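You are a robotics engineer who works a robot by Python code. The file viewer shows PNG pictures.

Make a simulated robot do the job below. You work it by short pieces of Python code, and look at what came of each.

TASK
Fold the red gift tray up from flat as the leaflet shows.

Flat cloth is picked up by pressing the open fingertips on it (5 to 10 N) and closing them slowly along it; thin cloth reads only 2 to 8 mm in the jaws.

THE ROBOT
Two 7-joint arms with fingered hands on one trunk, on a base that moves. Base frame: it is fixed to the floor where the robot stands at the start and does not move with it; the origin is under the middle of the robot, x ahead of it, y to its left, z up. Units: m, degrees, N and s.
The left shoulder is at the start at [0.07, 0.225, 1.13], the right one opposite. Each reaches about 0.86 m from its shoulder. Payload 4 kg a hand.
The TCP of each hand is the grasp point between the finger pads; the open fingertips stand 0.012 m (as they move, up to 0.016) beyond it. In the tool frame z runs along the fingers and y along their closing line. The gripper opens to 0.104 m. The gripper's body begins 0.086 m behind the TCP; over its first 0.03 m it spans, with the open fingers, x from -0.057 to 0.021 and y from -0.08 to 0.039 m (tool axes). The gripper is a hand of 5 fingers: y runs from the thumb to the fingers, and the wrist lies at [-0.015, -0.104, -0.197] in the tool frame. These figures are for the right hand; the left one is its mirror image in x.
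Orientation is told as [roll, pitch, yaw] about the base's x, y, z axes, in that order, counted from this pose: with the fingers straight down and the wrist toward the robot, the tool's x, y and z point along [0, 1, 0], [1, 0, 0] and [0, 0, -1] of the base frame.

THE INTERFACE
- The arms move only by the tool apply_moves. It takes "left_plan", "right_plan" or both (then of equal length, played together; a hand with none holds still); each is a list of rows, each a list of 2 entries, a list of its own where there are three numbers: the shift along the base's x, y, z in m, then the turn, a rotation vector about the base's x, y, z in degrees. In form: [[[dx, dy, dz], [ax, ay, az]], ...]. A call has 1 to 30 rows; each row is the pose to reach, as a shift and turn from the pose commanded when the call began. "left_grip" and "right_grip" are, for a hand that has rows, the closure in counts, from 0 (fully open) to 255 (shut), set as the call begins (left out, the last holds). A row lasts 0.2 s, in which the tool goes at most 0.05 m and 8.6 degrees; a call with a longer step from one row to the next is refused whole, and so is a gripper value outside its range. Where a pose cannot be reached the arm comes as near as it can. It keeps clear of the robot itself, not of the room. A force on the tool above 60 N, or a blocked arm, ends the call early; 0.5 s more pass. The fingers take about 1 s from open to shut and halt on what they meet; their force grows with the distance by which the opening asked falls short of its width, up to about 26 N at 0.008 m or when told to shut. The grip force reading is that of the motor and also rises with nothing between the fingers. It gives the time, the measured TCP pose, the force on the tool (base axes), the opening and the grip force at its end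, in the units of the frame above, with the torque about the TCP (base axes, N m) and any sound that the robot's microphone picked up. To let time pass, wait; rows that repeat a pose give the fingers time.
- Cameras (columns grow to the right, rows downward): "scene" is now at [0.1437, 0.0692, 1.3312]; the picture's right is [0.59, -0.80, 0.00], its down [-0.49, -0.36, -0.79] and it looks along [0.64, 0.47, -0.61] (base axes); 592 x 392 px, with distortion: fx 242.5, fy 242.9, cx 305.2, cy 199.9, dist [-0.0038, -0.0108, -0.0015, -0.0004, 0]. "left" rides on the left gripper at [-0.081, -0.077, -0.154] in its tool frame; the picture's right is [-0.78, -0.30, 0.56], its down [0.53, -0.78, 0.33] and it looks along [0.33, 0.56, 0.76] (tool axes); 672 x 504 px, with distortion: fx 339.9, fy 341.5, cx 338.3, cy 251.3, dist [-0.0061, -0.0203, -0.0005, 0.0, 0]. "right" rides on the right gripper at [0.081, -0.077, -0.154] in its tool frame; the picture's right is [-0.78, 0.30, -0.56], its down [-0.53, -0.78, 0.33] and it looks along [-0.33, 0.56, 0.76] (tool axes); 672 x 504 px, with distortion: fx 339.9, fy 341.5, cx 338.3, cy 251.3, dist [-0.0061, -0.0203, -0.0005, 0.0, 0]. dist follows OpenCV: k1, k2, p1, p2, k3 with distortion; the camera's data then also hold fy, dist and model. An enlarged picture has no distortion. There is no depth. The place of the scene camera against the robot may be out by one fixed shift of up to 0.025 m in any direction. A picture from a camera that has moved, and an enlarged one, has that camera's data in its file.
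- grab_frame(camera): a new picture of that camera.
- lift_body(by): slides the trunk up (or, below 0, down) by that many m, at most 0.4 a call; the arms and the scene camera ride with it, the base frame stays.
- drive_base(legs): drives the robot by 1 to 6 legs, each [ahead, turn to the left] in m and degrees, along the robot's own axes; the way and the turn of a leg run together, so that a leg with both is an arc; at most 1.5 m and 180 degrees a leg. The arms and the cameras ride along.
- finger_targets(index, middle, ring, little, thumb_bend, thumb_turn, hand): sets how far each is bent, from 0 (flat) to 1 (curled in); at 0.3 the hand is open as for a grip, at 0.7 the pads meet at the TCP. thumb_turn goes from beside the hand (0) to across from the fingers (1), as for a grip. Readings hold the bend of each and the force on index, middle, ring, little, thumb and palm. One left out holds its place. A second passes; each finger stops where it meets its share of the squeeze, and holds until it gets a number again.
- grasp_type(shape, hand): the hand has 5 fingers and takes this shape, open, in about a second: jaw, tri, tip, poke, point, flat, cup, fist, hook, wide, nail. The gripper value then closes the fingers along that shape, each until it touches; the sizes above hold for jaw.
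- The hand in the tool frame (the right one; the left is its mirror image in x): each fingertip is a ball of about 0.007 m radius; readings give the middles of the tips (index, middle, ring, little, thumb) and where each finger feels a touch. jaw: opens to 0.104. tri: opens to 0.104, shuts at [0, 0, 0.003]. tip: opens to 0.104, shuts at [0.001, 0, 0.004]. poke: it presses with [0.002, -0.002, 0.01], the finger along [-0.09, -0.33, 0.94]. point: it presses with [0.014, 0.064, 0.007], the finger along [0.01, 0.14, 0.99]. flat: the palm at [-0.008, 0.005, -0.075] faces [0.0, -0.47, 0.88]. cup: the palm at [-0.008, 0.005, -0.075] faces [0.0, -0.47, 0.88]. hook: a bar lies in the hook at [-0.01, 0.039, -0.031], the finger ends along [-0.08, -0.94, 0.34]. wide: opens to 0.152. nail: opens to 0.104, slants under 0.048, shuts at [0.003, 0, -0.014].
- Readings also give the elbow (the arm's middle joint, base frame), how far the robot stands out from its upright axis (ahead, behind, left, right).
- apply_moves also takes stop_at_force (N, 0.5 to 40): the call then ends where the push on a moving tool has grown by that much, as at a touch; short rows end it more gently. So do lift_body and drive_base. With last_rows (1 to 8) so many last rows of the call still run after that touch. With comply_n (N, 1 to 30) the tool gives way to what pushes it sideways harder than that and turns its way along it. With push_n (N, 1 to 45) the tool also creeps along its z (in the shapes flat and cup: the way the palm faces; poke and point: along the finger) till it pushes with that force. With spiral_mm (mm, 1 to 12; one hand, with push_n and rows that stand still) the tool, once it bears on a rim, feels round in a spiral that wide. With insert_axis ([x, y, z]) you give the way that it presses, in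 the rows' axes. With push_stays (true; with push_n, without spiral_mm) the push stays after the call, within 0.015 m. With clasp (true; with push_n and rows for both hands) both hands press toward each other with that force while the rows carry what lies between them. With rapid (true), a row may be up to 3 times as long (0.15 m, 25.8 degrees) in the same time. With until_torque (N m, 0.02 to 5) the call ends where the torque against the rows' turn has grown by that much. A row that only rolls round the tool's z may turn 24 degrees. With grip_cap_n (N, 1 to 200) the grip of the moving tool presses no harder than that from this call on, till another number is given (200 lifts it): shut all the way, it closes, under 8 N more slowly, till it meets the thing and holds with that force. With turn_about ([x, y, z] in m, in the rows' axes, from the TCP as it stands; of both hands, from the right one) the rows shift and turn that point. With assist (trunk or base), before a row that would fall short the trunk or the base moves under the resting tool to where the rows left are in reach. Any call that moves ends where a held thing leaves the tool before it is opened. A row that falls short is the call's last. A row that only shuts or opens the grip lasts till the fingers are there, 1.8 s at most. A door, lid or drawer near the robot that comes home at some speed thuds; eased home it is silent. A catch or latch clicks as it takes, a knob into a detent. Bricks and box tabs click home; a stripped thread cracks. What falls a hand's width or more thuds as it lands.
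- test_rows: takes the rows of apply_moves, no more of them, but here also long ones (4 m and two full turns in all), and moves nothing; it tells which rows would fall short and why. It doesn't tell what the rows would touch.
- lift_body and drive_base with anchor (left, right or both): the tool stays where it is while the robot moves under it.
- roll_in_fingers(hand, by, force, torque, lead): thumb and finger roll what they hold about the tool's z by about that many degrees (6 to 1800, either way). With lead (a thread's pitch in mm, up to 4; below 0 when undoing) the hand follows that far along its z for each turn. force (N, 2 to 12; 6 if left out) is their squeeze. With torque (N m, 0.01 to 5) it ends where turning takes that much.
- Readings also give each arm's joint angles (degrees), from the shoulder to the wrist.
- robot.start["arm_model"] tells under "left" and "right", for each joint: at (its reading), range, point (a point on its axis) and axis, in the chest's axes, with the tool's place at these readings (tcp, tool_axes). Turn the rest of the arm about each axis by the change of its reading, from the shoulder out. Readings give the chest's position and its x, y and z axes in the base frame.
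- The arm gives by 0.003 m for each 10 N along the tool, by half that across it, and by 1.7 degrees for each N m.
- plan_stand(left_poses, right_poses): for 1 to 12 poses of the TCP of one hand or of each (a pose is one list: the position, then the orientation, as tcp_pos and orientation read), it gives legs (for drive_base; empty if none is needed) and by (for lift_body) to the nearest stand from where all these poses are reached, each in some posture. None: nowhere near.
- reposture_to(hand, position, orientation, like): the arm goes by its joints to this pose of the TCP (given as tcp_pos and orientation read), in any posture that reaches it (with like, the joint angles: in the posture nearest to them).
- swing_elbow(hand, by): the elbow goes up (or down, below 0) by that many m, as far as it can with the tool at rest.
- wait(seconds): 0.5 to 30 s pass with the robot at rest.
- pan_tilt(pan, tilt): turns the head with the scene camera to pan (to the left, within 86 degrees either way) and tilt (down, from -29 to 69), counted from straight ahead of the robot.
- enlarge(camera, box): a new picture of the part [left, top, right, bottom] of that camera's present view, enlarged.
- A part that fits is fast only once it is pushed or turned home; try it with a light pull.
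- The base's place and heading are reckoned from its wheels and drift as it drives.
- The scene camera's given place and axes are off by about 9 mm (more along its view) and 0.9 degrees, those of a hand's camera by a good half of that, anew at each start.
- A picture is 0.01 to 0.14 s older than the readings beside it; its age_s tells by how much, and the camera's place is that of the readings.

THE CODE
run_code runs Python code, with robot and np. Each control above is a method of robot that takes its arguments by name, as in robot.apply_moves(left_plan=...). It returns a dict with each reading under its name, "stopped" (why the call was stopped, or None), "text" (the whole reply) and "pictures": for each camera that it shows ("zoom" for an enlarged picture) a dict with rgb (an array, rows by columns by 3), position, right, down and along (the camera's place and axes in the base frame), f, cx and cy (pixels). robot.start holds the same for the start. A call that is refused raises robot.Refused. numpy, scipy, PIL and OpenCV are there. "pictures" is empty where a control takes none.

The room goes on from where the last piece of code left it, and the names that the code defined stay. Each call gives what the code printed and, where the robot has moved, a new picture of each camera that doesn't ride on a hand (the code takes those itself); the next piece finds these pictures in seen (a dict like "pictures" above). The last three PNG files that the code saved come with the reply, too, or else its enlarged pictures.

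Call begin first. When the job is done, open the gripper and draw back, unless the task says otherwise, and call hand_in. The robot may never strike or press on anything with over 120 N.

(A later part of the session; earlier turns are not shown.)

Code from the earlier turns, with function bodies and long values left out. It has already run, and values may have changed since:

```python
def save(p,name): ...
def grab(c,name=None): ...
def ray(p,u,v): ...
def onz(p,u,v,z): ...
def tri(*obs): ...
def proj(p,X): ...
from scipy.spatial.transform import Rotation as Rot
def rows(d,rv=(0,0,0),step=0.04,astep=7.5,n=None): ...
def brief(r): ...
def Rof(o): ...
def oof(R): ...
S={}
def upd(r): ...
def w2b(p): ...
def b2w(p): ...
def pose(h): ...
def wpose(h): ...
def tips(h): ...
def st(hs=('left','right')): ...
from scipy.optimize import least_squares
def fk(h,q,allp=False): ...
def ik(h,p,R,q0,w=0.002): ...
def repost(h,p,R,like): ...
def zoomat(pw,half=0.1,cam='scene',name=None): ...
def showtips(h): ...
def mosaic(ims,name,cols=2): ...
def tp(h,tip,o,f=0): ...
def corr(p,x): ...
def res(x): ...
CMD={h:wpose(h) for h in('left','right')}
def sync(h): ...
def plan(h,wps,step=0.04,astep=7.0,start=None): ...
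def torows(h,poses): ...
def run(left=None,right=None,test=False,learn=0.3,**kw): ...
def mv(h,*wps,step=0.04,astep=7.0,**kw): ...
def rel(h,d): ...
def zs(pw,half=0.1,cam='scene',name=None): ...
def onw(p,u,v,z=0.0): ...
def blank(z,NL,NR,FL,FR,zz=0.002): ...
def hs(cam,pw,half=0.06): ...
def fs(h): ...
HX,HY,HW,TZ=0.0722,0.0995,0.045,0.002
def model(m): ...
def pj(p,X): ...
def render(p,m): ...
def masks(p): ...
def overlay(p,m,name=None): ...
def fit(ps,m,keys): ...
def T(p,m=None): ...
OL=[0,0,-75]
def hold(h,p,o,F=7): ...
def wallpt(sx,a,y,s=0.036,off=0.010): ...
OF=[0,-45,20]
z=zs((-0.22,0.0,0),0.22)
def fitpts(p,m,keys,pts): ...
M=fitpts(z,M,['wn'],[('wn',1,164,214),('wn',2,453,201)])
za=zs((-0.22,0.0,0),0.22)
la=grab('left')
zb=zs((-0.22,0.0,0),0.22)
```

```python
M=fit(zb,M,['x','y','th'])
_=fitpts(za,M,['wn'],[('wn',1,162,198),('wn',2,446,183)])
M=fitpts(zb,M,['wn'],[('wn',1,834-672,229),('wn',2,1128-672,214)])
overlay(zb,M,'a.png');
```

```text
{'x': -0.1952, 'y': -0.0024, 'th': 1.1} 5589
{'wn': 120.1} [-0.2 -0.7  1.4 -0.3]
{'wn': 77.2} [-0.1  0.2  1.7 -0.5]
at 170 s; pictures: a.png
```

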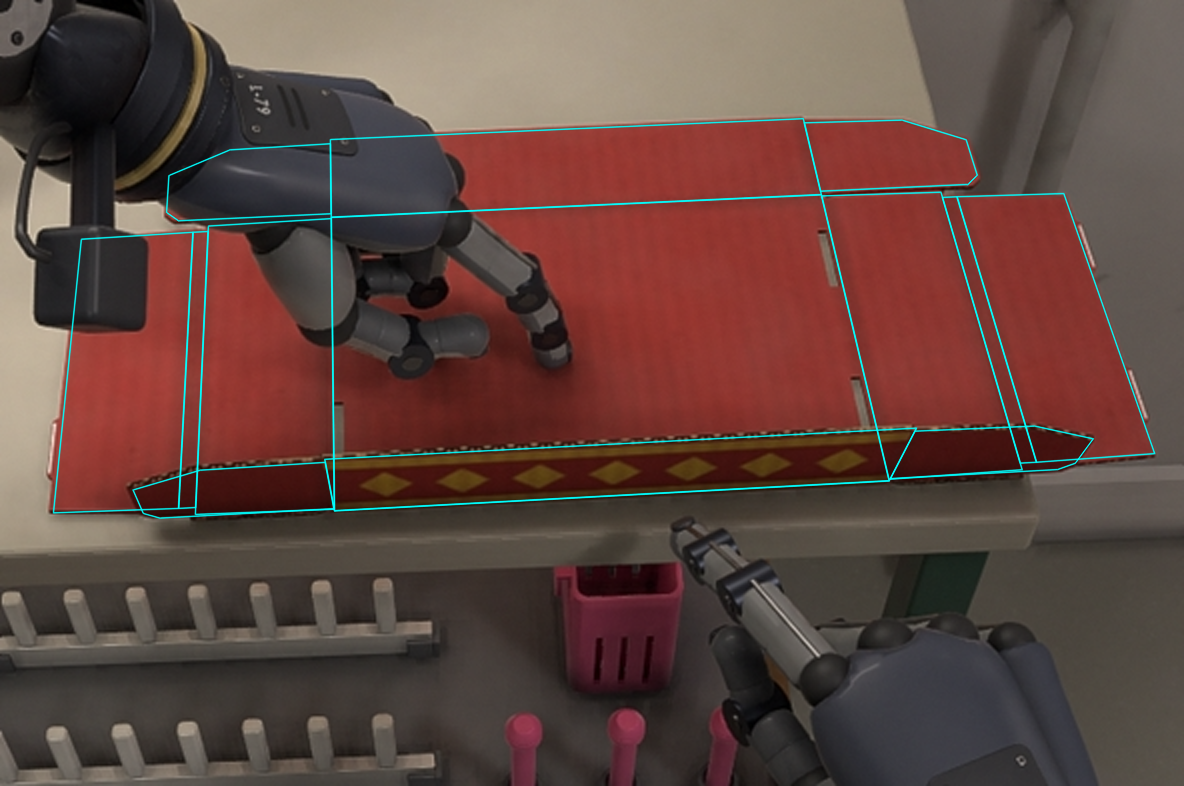

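```python
def unhold(h,dz=0.03):
    sync(h);mv(h,rel(h,(0,0,dz)),step=0.015,learn=0.7)
unhold('left');hold('left',T((0.010,0.005,0)),OL,13)
def arc(h,sx,angs,y,O,s=0.034,off=0.010,step=0.005):
    return mv(h,*[tp(h,wallpt(sx,a,y,s=s,off=off),O) for a in angs],step=step,learn=0)
arc('right',-1,range(70,139,4),-0.02,OF);print(fs('right'));upd(robot.wait(seconds=1))
za=zs((-0.22,0.0,0),0.22);la=grab('left')
mv('right',tp('right',wallpt(-1,70,-0.02,s=0.04,off=0.02),OF),step=0.008,learn=0)
upd(robot.wait(seconds=1))
zb=zs((-0.22,0.0,0),0.22)
mosaic([za['rgb'],zb['rgb'],la['rgb'],grab('left')['rgb']],'a.png')
```

```text
[-1.9  0.5  2.4]
at 184 s; pictures: scene, a.png
```

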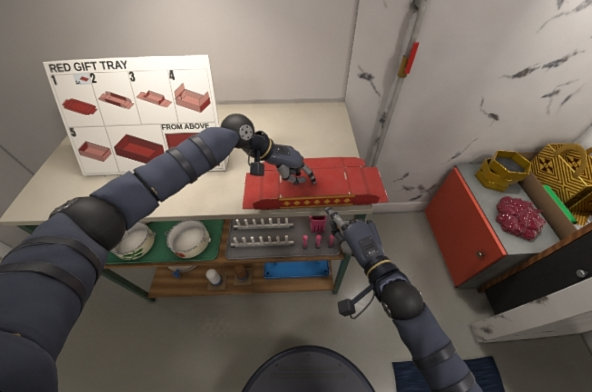

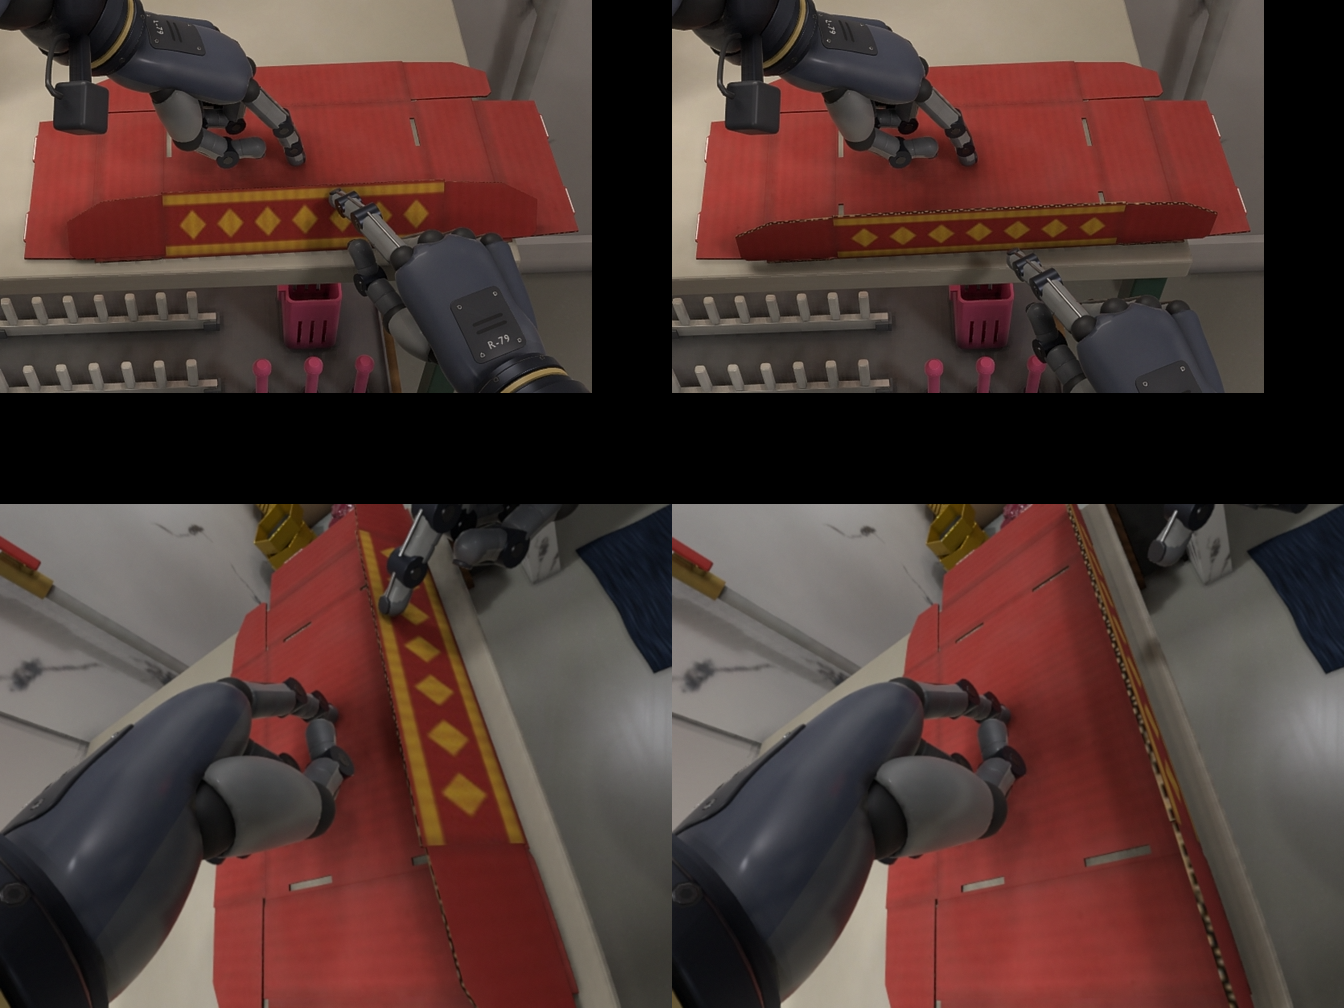

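```python
M=fit(zb,M,['x','y','th'])
M['wn']=130;_=fitpts(za,M,['wn'],[('wn',1,164,195),('wn',2,443,182)])
M['wn']=90;M=fitpts(zb,M,['wn'],[('wn',1,834-672,218),('wn',2,1126-672,204)])
```

```text
{'x': -0.1965, 'y': -0.0019, 'th': 1.1} 5606
{'wn': 134.8} [-1.4 -0.4  0.4 -1.5]
{'wn': 90.8} [-0.8  0.4  1.3 -0.8]
at 184 s; pictures: none, as the robot has not moved
```

```python
unhold('left',0.09)
mv('right',tp('right',(-0.36,-0.1,0.08),OF),tp('right',(-0.30,-0.30,0.14),[0,-20,60]),learn=0.5)
upd(robot.grasp_type(shape='jaw',hand='left'))
G=T((-HX-0.001,0.0,0))
mv('left',(G+[0,0,0.10],Rof([0,0,M['th']])),learn=0.5,left_grip=165);print(S['left_opening'])
mv('left',(G+[0,0,0.032],Rof([0,0,M['th']])),step=0.015,learn=0.5);st();showtips('left')
mosaic([grab('left')['rgb'],zs((-0.22,0.0,0),0.22)['rgb']],'a.png')
```

```text
0.0365
stopped: None clock 193.4 sound []
left tcp [-0.27   -0.0023  0.0306] ori [-0.1  0.6  1.2] F [-0.1 -0.1  0. ] ff [0.0, 0.0, 0.0, 0.0, 0.0, 0.1] J [58.5, 14.9, -76.4, 101.0, 24.4, -93.9, 79.6]
   tips idx [-0.2454 -0.0082  0.0266] mid [-0.2452  0.0093  0.0268] th [-0.296  -0.0032  0.0278] bend [0.56, 0.56, 0.56, 0.55, 0.56, 1.0]
right tcp [-0.3181 -0.3648  0.12  ] ori [  0.2 -20.1  59.8] F [-0.6 -0.5  0. ] ff [0.1, 0.0, 0.0, 0.0, 0.0, 0.1] J [-40.0, 112.6, 6.0, 90.0, 4.6, 49.0, 71.0]
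   tips idx [-0.3003 -0.3069  0.1421] mid [-0.3237 -0.3923  0.1723] th [-0.324  -0.3387  0.1557] bend [0.29, 1.0, 1.0, 1.0, 0.99, 0.87]
[0.56, 0.56, 0.56, 0.55, 0.56, 1.0] 0.0362 [[-0.0064, 0.0245, 0.0038], [0.0111, 0.0251, 0.0035], [0.028, 0.0261, 0.0004], [0.0415, 0.028, -0.0114], [-0.0003, -0.026, 0.0031]]
at 193 s; pictures: scene, a.png
```

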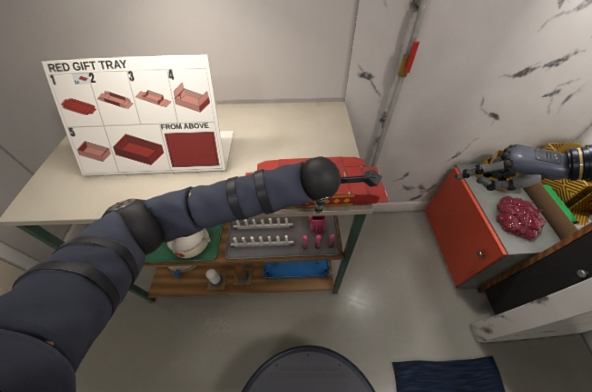

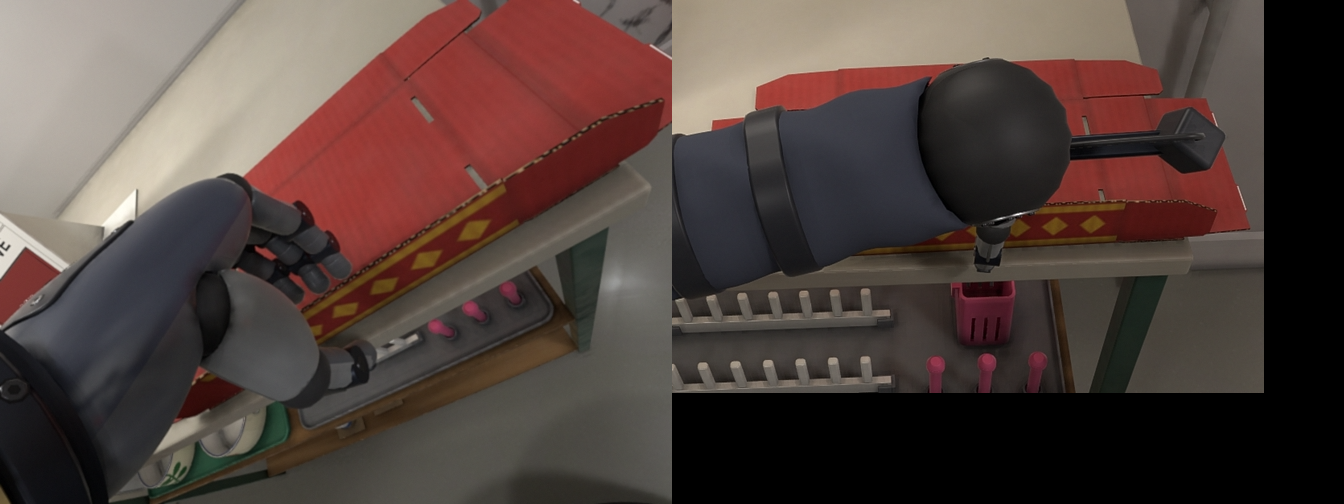

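```python
run(left=[CMD['left']]*6,left_grip=255,grip_cap_n=12,learn=0);st(['left']);print(S['left_opening'],S['left_gripper_force'])
def carry(h,m0,tgt,n,dz=0.0):
    p,R=CMD[h];c0=np.array([m0['x'],m0['y'],0]);out=[]
    for i in range(1,n+1):
        f=i/n;Rz=Rot.from_euler('z',(tgt[2]-m0['th'])*f,degrees=True).as_matrix();c=c0+(np.array([tgt[0],tgt[1],0])-c0)*f
        out.append((c+Rz@(p-c0)+[0,0,dz],Rz@R))
    return out
P=carry('left',M,(-0.178,-0.075,-90),28)
run(left=P,test=True)
run(left=P[:12],learn=0);st(['left'])
```

```text
stopped: None clock 195.9 sound []
left tcp [-0.2696 -0.0023  0.0304] ori [-0.2  0.5  1.2] F [0.7 0.9 0.8] ff [6.5, 3.2, 0.4, 0.0, 10.1, 0.0] J [58.5, 14.9, -76.4, 100.9, 24.4, -93.8, 79.6]
   tips idx [-0.2635 -0.0086  0.0263] mid [-0.2667  0.0095  0.0263] th [-0.2765 -0.0039  0.0272] bend [0.7, 0.71, 0.72, 0.72, 0.7, 1.0]
0.0 11.9
every row is in reach
left fingertips at the last pose, as now bent (base frame): [[0.494, 0.483, 0.826], [0.512, 0.491, 0.826], [0.526, 0.497, 0.831], [0.54, 0.5, 0.842], [0.496, 0.497, 0.827]]
stopped: None clock 198.6 sound []
left tcp [-0.2467  0.0119  0.0299] ori [  0.1   0.4 -37.6] F [0.1 0.6 0.1] ff [6.7, 3.4, 0.5, 0.0, 10.6, 0.1] J [62.8, 26.3, -77.4, 99.2, 43.9, -63.9, 39.0]
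   tips idx [-0.2459  0.0031  0.0257] mid [-0.237   0.0193  0.0259] th [-0.2522  0.0166  0.0276] bend [0.7, 0.71, 0.72, 0.72, 0.7, 1.0]
at 199 s; pictures: scene
```

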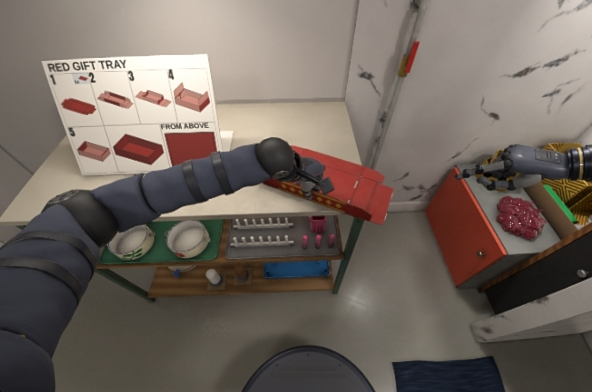

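```python
run(left=P[12:],learn=0);st(['left'])
z=zs((-0.18,-0.07,0),0.3);M.update(x=-0.178,y=-0.075,th=-85);M=fit(z,M,['x','y','th']);overlay(z,M,'a.png');
```

```text
stopped: None clock 202.2 sound []
left tcp [-0.1776  0.0008  0.0315] ori [ -0.2   0.5 -89.8] F [-0.4  0.2  0.7] ff [6.0, 3.9, 0.6, 0.1, 10.4, 0.0] J [69.0, 13.0, -71.9, 56.4, 94.5, -65.2, -53.2]
   tips idx [-0.184  -0.0052  0.0274] mid [-0.1661 -0.0021  0.0271] th [-0.1777  0.0087  0.0297] bend [0.7, 0.71, 0.72, 0.72, 0.69, 1.0]
{'x': -0.1652, 'y': -0.0697, 'th': -80.2} 6255
at 202 s; pictures: scene, a.png
```

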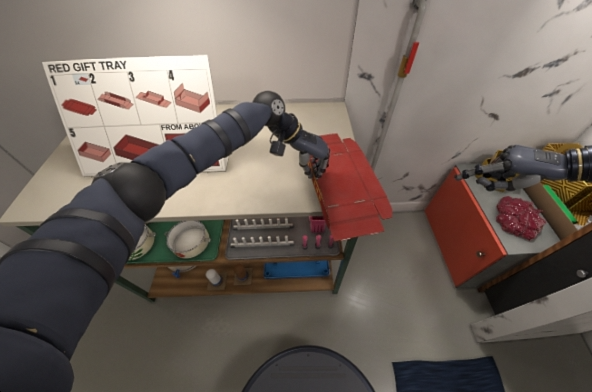

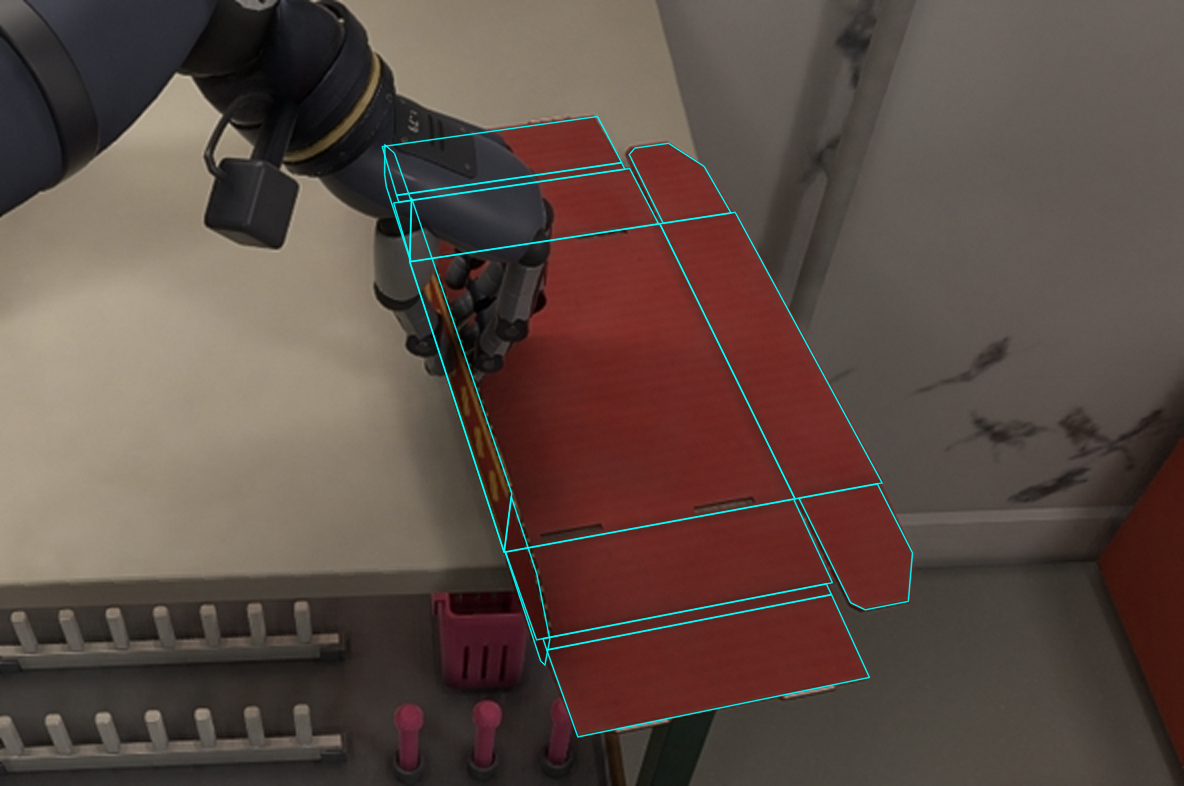

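```python
run(left=carry('left',M,(-0.178,-0.074,-90),5),learn=0)
run(left=[CMD['left']]*4,left_grip=170,learn=0)
mv('left',rel('left',(0,0,0.08)),step=0.02,learn=0.5)
mv('left',(np.array([-0.22,0.08,0.14]),Rof([0,0,-60])))
upd(robot.grasp_type(shape='point',hand='left'))
upd(robot.drive_base(legs=[[0.09,0]]));sync('left');sync('right');print(S['robot x, y, heading'])
OF=[0,-45,70]
p,R=tp('right',(-0.19,-0.27,0.09),OF)
q=ik('right',p,R,[38,33,-42,89,70,-34,-25]);print(q,S['right_joint angles'])
for zz in(-0.015,0.035): print(ik('right',*tp('right',(-0.19,-0.17,zz),OF),q[0]))
z=zs((-0.18,-0.07,0),0.3);M.update(x=-0.178,y=-0.075,th=-89);M=fit(z,M,['x','y','th']);overlay(z,M,'a.png');
```

```text
[-0.0198, 0.3801, 13.6]
(array([ 23.,  40.,  -2.,  62., 119., -89., -90.]), 0.0, 0.0, array([-0.5403, -0.4097,  0.1282])) [-40.6, 112.5, 6.4, 89.9, 4.7, 49.0, 70.8]
(array([ 18.,  27.,  -4.,  60., 111., -82., -99.]), 0.0, 0.0, array([-0.5432, -0.3457,  0.0795]))
(array([ 17.,  30.,  -3.,  70., 112., -79., -91.]), 0.0, 0.0, array([-0.5543, -0.3603,  0.084 ]))
{'x': -0.1788, 'y': -0.0765, 'th': -90.0} 7690
at 212 s; pictures: scene, a.png
```

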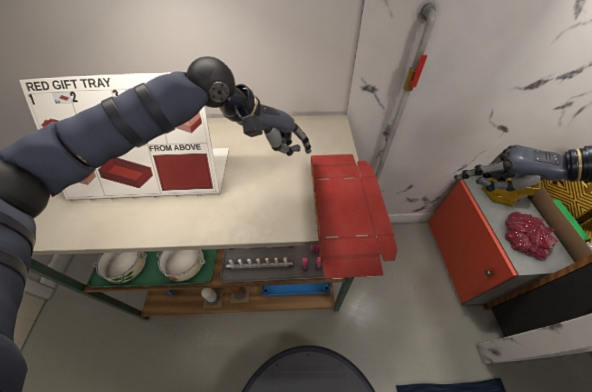

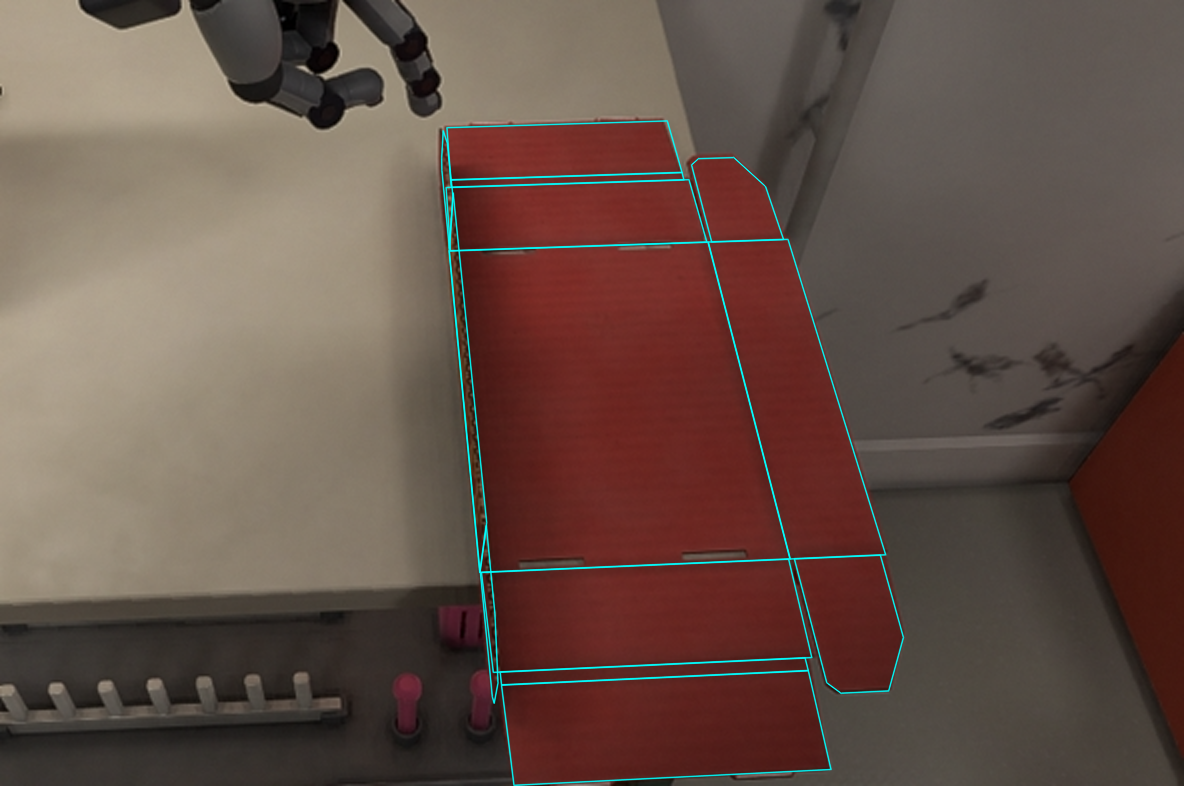

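```python
repost('right',p,R,q[0]);sync('right')
for tb,tt in((0.0,0.0),(0.5,0.0),(1.0,0.0),(0.2,0.1)):
    upd(robot.finger_targets(hand='left',thumb_bend=tb,thumb_turn=tt));showtips('left')
st()
mosaic([grab('left')['rgb'],grab('right')['rgb'],zs((-0.2,0.06,0.17),0.15)['rgb']],'a.png')
```

```text
None
[0.28, 1.0, 1.0, 1.0, 0.36, 0.78] 0.0672 [[-0.014, 0.0631, 0.0003], [0.0095, -0.0077, -0.0573], [0.0254, -0.0104, -0.0624], [0.0375, -0.0104, -0.067], [-0.0341, -0.0177, 0.0002]]
[0.28, 1.0, 1.0, 1.0, 0.47, 0.75] 0.0871 [[-0.014, 0.0631, 0.0003], [0.0095, -0.0077, -0.0573], [0.0254, -0.0104, -0.0624], [0.0375, -0.0104, -0.067], [-0.0416, -0.0357, -0.0024]]
[0.28, 1.0, 1.0, 1.0, 0.86, 0.75] 0.0415 [[-0.014, 0.0631, 0.0003], [0.0095, -0.0077, -0.0573], [0.0254, -0.0104, -0.0624], [0.0375, -0.0104, -0.067], [-0.0374, 0.0137, -0.0152]]
[0.28, 1.0, 1.0, 1.0, 0.33, 0.67] 0.0877 [[-0.014, 0.0631, 0.0003], [0.0095, -0.0077, -0.0573], [0.0254, -0.0104, -0.0624], [0.0375, -0.0104, -0.067], [-0.0501, -0.0331, -0.0034]]
stopped: None clock 220.9 sound []
left tcp [-0.1328  0.076   0.1395] ori [  0.3   0.2 -60.2] F [ 0.5 -0.1 -0.3] ff [0.1, 0.1, 0.0, 0.0, 0.0, 0.1] J [76.5, 36.9, -74.3, 95.6, 80.3, -61.6, -1.1]
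   tips idx [-0.1136  0.0143  0.1389] mid [-0.1286  0.0871  0.1969] th [-0.1928  0.0798  0.1428] bend [0.28, 1.0, 1.0, 1.0, 0.33, 0.67]
right tcp [-0.1918 -0.3171  0.0448] ori [  0.  -45.1  69.8] F [ 0.4  0.4 -0.7] ff [0.0, 0.0, 0.0, 0.1, 0.0, 0.1] J [23.0, 41.0, -3.9, 61.8, 121.2, -87.9, -90.9]
   tips idx [-0.1894 -0.2709  0.0897] mid [-0.1995 -0.3635  0.081 ] th [-0.2081 -0.3081  0.0854] bend [0.29, 1.0, 1.0, 1.0, 0.99, 0.87]
at 221 s; pictures: scene, a.png
```

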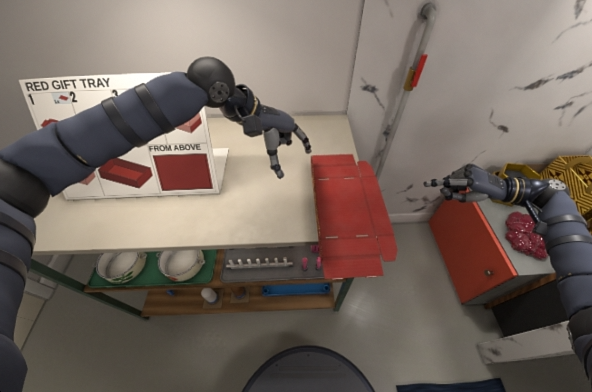

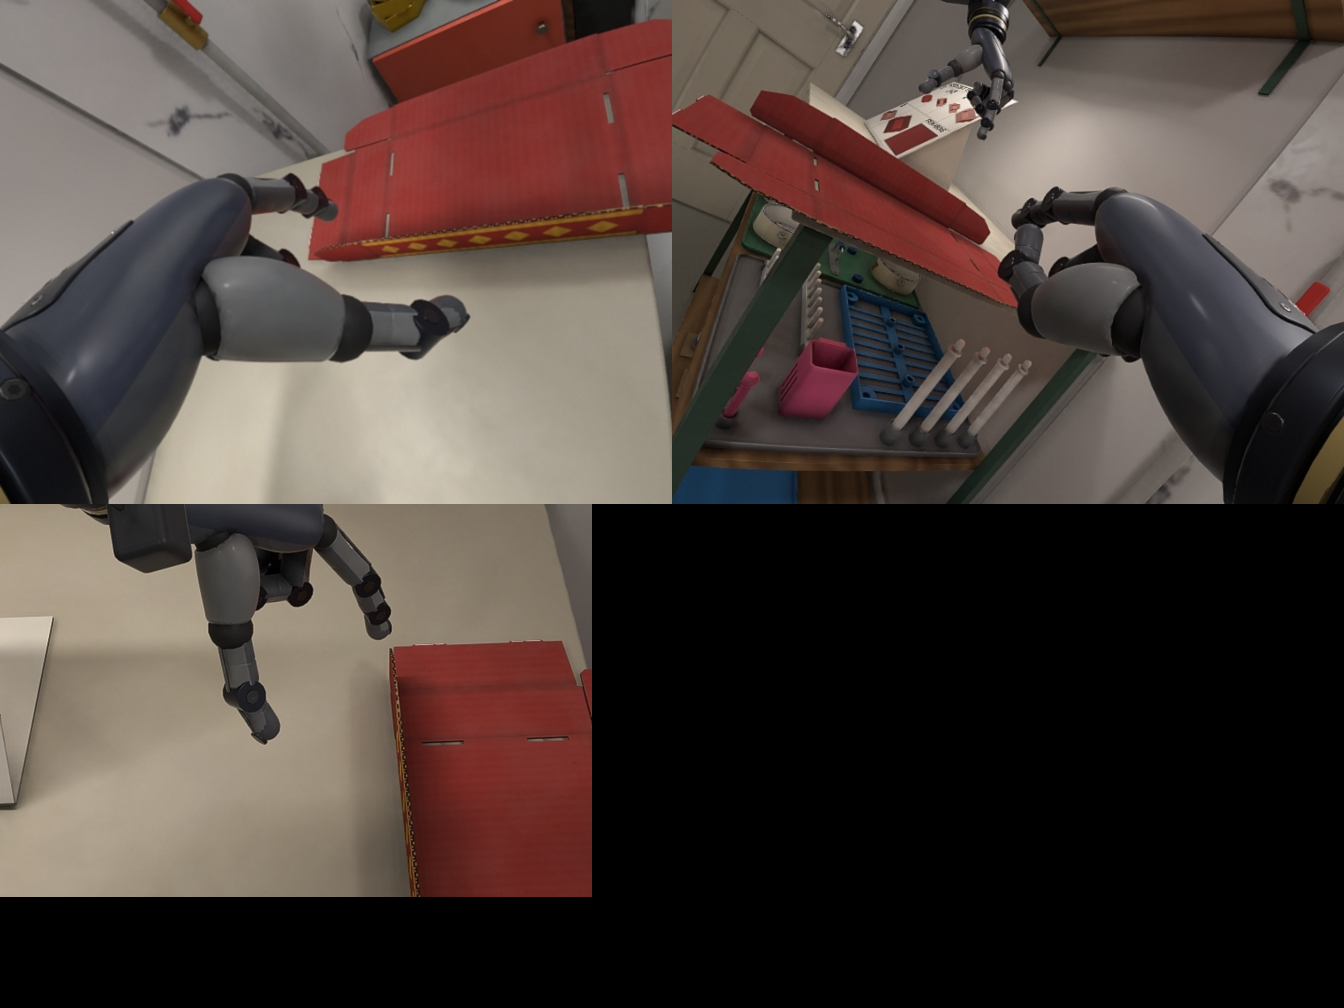

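```python
ims=[]
for sh in('hook','flat'):
    upd(robot.grasp_type(shape=sh,hand='left'));showtips('left')
    upd(robot.finger_targets(hand='left',index=0.3,middle=1,ring=1,little=1));showtips('left')
    ims.append(zs((-0.15,0.08,0.19),0.15)['rgb'])
mosaic(ims,'a.png')
```

```text
[0.59, 0.51, 0.55, 0.62, 0.76, 0.17] 0.0399 [[-0.0081, 0.034, -0.0161], [0.0099, 0.0377, -0.0089], [0.0273, 0.033, -0.0132], [0.0477, 0.0249, -0.0275], [-0.0493, 0.0489, -0.0411]]
[0.68, 0.72, 0.73, 0.76, 0.77, 0.14] 0.0435 [[-0.0055, 0.023, -0.011], [0.0106, 0.019, -0.0148], [0.0279, 0.0138, -0.0201], [0.0472, 0.0067, -0.0331], [-0.0491, 0.0488, -0.0413]]
[0.06, 0.03, 0.05, 0.12, 0.34, 0.1] 0.0962 [[-0.0109, 0.0913, -0.0183], [0.0099, 0.1024, -0.0164], [0.032, 0.0925, -0.0182], [0.0559, 0.0684, -0.0281], [-0.0413, 0.0566, -0.0471]]
[0.08, 0.18, 0.22, 0.31, 0.33, 0.05] 0.0402 [[-0.0075, 0.0854, -0.014], [0.0111, 0.0787, 0.0017], [0.0361, 0.0704, -0.0025], [0.0607, 0.0547, -0.0206], [-0.0414, 0.0568, -0.0471]]
at 226 s; pictures: scene, a.png
```

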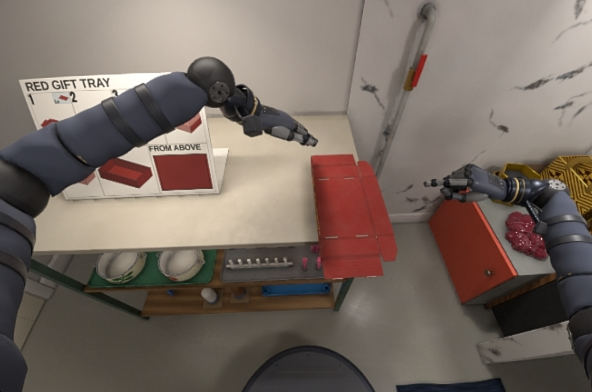

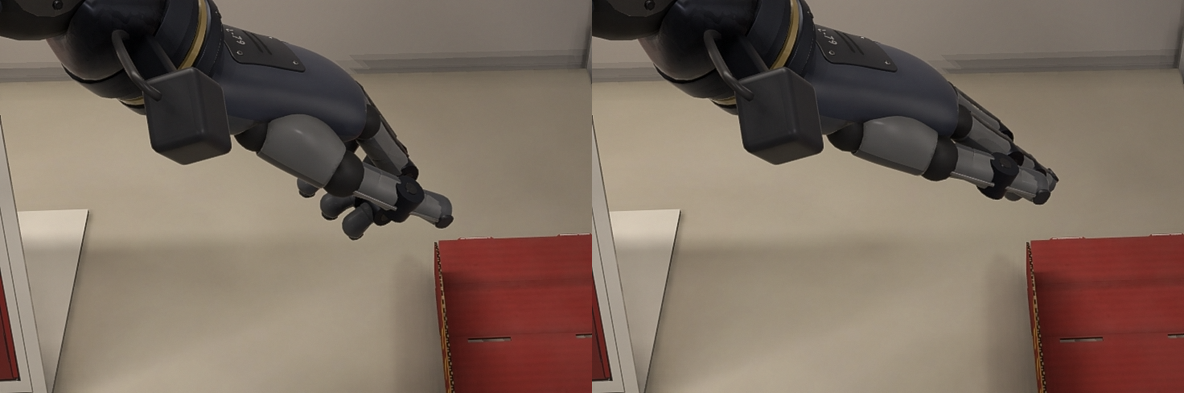

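```python
upd(robot.grasp_type(shape='point',hand='left'));upd(robot.wait(seconds=1));showtips('left')
OL=[8,12,-30]
mv('left',tp('left',T((-0.008,0,0.09)),OL),learn=0.5)
hold('left',T((-0.008,0,0)),OL,12);st(['left'])
mv('right',tp('right',T((HX+0.075,0,0.03)),OF),tp('right',T((HX+0.07,0,-0.017)),OF),learn=0.5)
mv('right',tp('right',wallpt(1,-10,0),OF),step=0.01,learn=0.3);st(['right'])
mosaic([grab('left')['rgb'],grab('right')['rgb'],zs((-0.18,-0.1,0.02),0.2)['rgb']],'a.png')
```

```text
[0.29, 1.0, 1.0, 1.0, 0.98, 0.87] 0.096 [[-0.0136, 0.0631, 0.0], [0.0106, -0.0076, -0.0571], [0.0249, -0.0085, -0.0631], [0.0377, -0.0098, -0.0673], [-0.0182, 0.0316, -0.027]]
stopped: None clock 232.8 sound []
left tcp [-0.2255 -0.0267  0.0223] ori [  7.4  10.5 -30.2] F [-2.1  1.5 12.8] ff [12.5, 0.0, 0.0, 0.0, 0.0, 0.0] J [72.0, 14.9, -90.5, 100.2, 45.8, -79.8, 58.1]
   tips idx [-0.1793 -0.0681  0.0083] mid [-0.2212 -0.0256  0.0807] th [-0.2056 -0.0632  0.0406] bend [0.29, 1.0, 1.0, 1.0, 0.98, 0.87]
stopped: None clock 236.1 sound []
right tcp [-0.1814 -0.2283 -0.0601] ori [ -0.3 -44.7  70.2] F [ 0.4 -1.6 -0.9] ff [0.9, 0.1, 0.0, 0.0, 0.0, 0.0] J [22.2, 28.8, -8.6, 53.8, 114.2, -81.7, -102.6]
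   tips idx [-0.1802 -0.1821 -0.016 ] mid [-0.189  -0.2744 -0.0236] th [-0.1977 -0.2191 -0.0196] bend [0.29, 1.0, 1.0, 1.0, 0.99, 0.87]
at 236 s; pictures: scene, a.png
```

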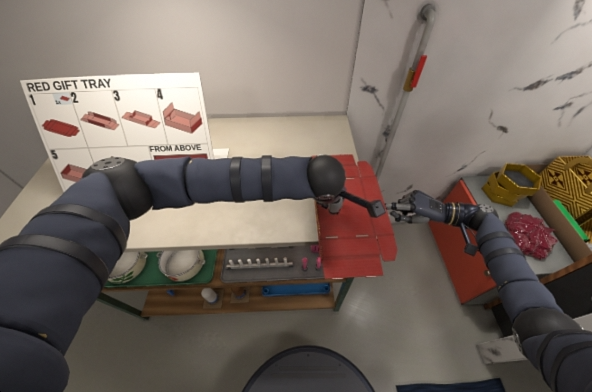

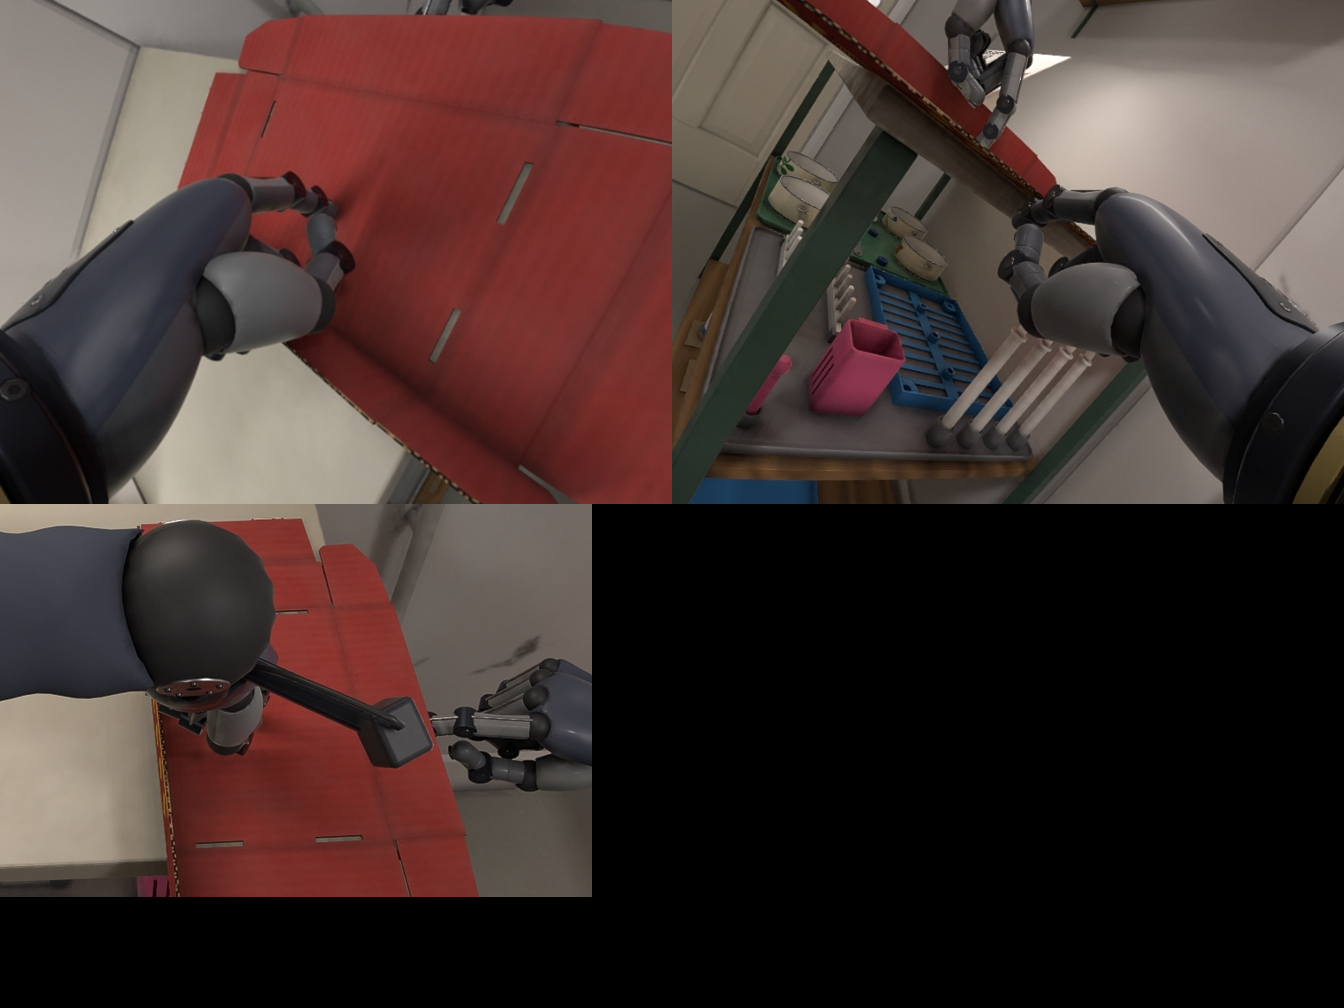

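```python
arc('right',1,range(-5,51,5),0,OF,s=0.036,step=0.004);print(fs('right'),S['right_finger forces'],S['left_finger forces'])
arc('right',1,range(55,111,5),0,OF,s=0.035,step=0.004);print(fs('right'),S['right_finger forces'],S['left_finger forces'])
z=zs((-0.18,-0.07,0.0),0.3);M['wf']=105;M=fit(z,M,['x','y','th'])
mosaic([grab('left')['rgb'],grab('right')['rgb'],overlay(z,M)[::2,::2]],'a.png')
```

```text
[-0.3 -1.1 -3.2] [3.1, 0.0, 0.0, 0.0, 0.1, 0.0] [12.9, 0.0, 0.0, 0.0, 0.1, 0.0]
[ 0.5 -0.4  3.2] [4.0, 0.0, 0.0, 0.0, 0.1, 0.1] [12.0, 0.0, 0.0, 0.1, 0.0, 0.1]
{'x': -0.1781, 'y': -0.0763, 'th': -89.9} 6500
at 242 s; pictures: scene, a.png
```

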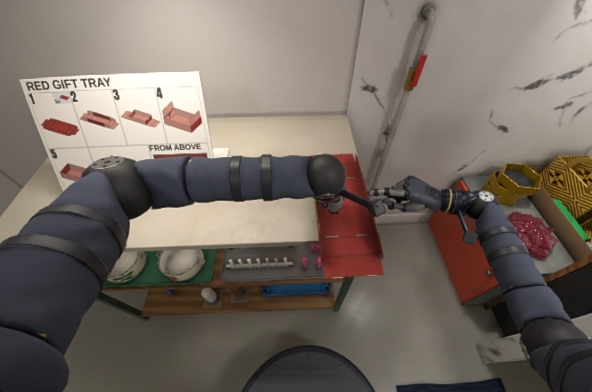

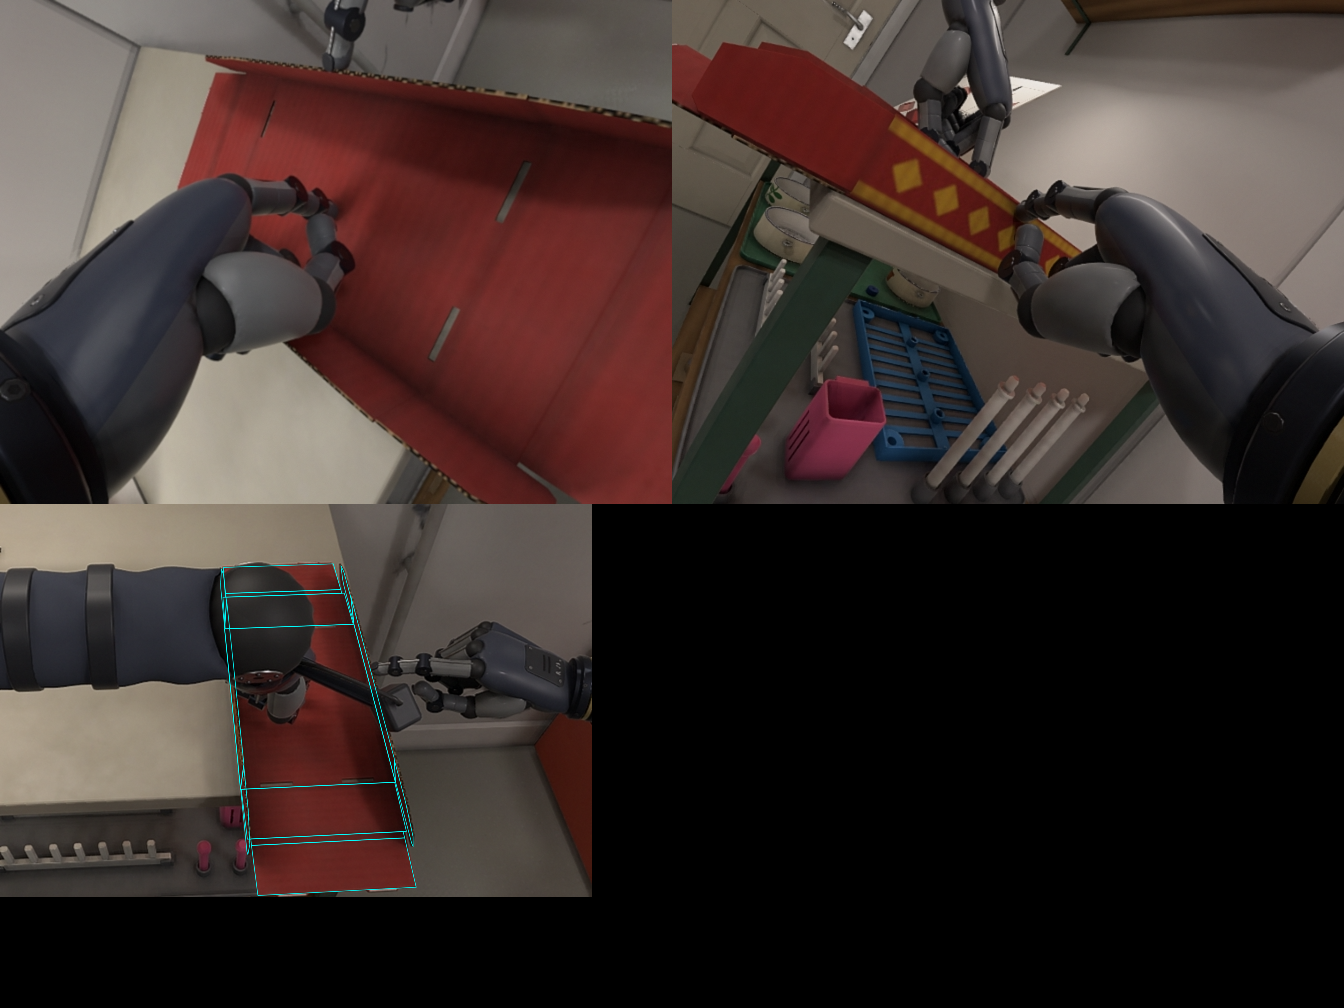

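```python
arc('right',1,range(112,137,4),0,OF,s=0.035,step=0.004);print(fs('right'),S['right_finger forces'],S['left_finger forces']);upd(robot.wait(seconds=1))
la=grab('left')
mv('right',tp('right',wallpt(1,75,0,s=0.045,off=0.025),OF),step=0.008,learn=0)
upd(robot.wait(seconds=1))
z=zs((-0.18,-0.07,0.0),0.3);M['wf']=90;M=fit(z,M,['x','y','th','wf','wn'])
mosaic([la['rgb'],grab('left')['rgb']],'b.png');overlay(z,M,'a.png');
```

```text
[-0.6  2.2 10.7] [15.2, 0.0, 0.1, 0.0, 0.1, 0.0] [12.1, 0.0, 0.1, 0.0, 0.0, 0.0]
{'x': -0.1781, 'y': -0.0759, 'th': -89.8, 'wf': 38.4, 'wn': 89.4} 6917
at 248 s; pictures: scene, b.png, a.png
```

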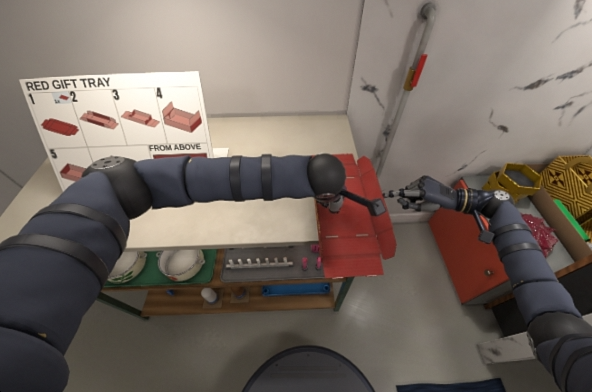

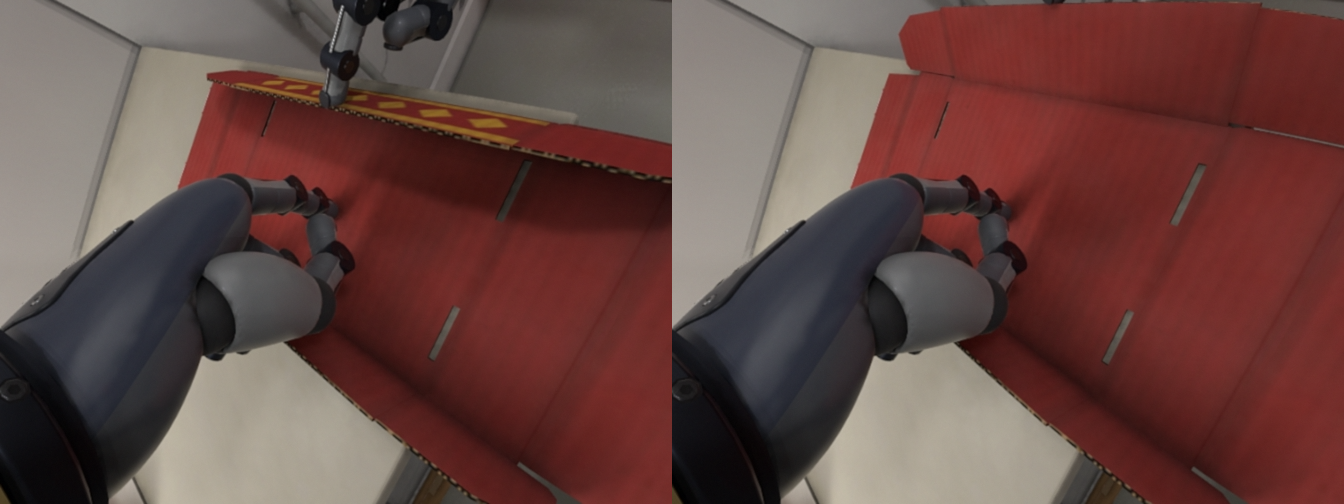

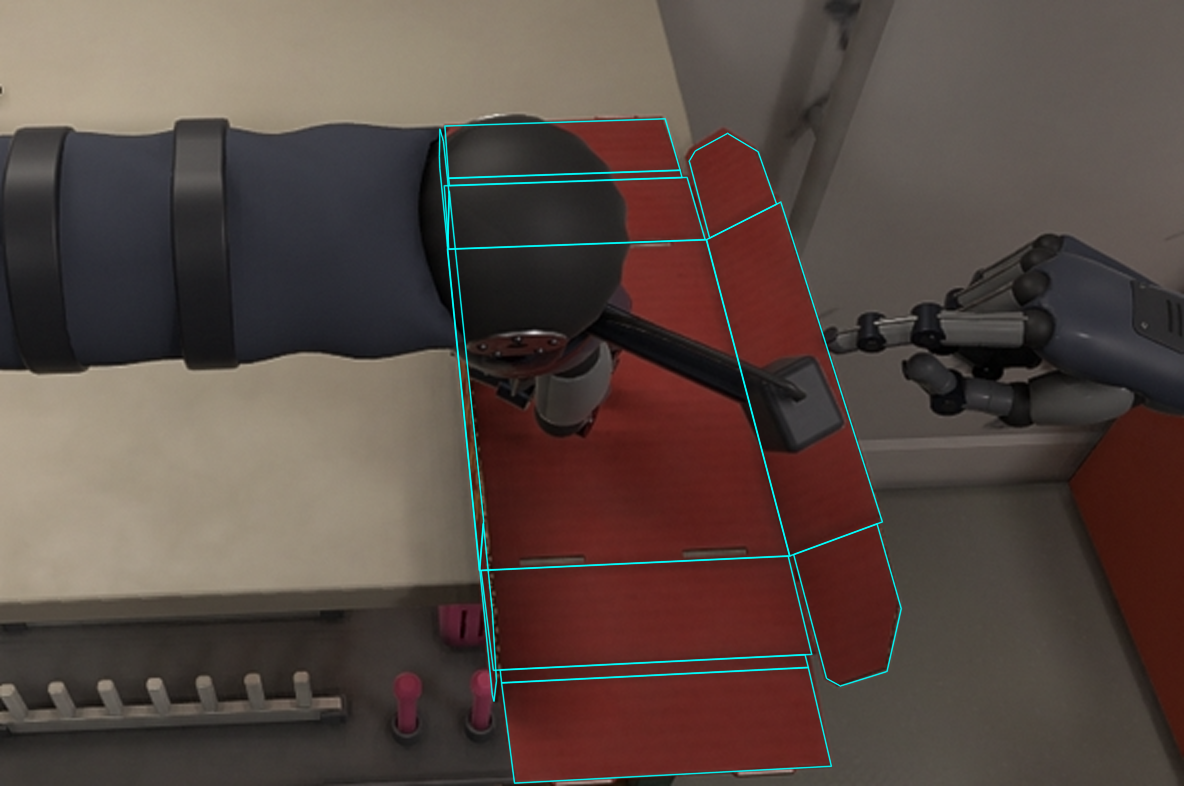

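```python
st(['right']);ra=grab('right');za=zs(T((HX+0.03,0,0.03)),0.06)
mv('right',rel('right',(0,-0.006,0.02)),step=0.004,learn=0);mv('right',rel('right',(0,-0.02,0.01)),learn=0);st(['right'])
z=zs((-0.18,-0.07,0.0),0.3);M['wf']=70;M=fit(z,M,['x','y','th','wf','wn'])
mosaic([ra['rgb'],za['rgb'],grab('right')['rgb'],grab('left')['rgb']],'b.png');overlay(z,M,'a.png');
```

```text
stopped: None clock 248.1 sound []
right tcp [-0.1795 -0.2317 -0.0062] ori [  0.5 -45.1  70. ] F [ 0.8 -0.6 -1.5] ff [0.5, 0.0, 0.0, 0.0, 0.0, 0.0] J [20.8, 32.1, -7.2, 64.6, 115.3, -80.3, -92.7]
   tips idx [-0.1783 -0.1871  0.0374] mid [-0.1865 -0.2783  0.0299] th [-0.1951 -0.2238  0.0344] bend [0.31, 1.0, 1.0, 1.0, 0.98, 0.87]
stopped: None clock 250.4 sound []
right tcp [-0.1793 -0.2583  0.0211] ori [  0.4 -44.9  70.1] F [ 0.1  0.3 -1.3] ff [0.0, 0.1, 0.0, 0.0, 0.1, 0.0] J [22.3, 35.0, -5.4, 64.9, 116.5, -83.0, -90.0]
   tips idx [-0.1771 -0.2113  0.0655] mid [-0.1863 -0.3048  0.0574] th [-0.1948 -0.2502  0.0617] bend [0.28, 1.0, 1.0, 1.0, 0.98, 0.87]
{'x': -0.1803, 'y': -0.0842, 'th': -92.6, 'wf': 47.6, 'wn': 76.3} 7559
at 250 s; pictures: scene, b.png, a.png
```

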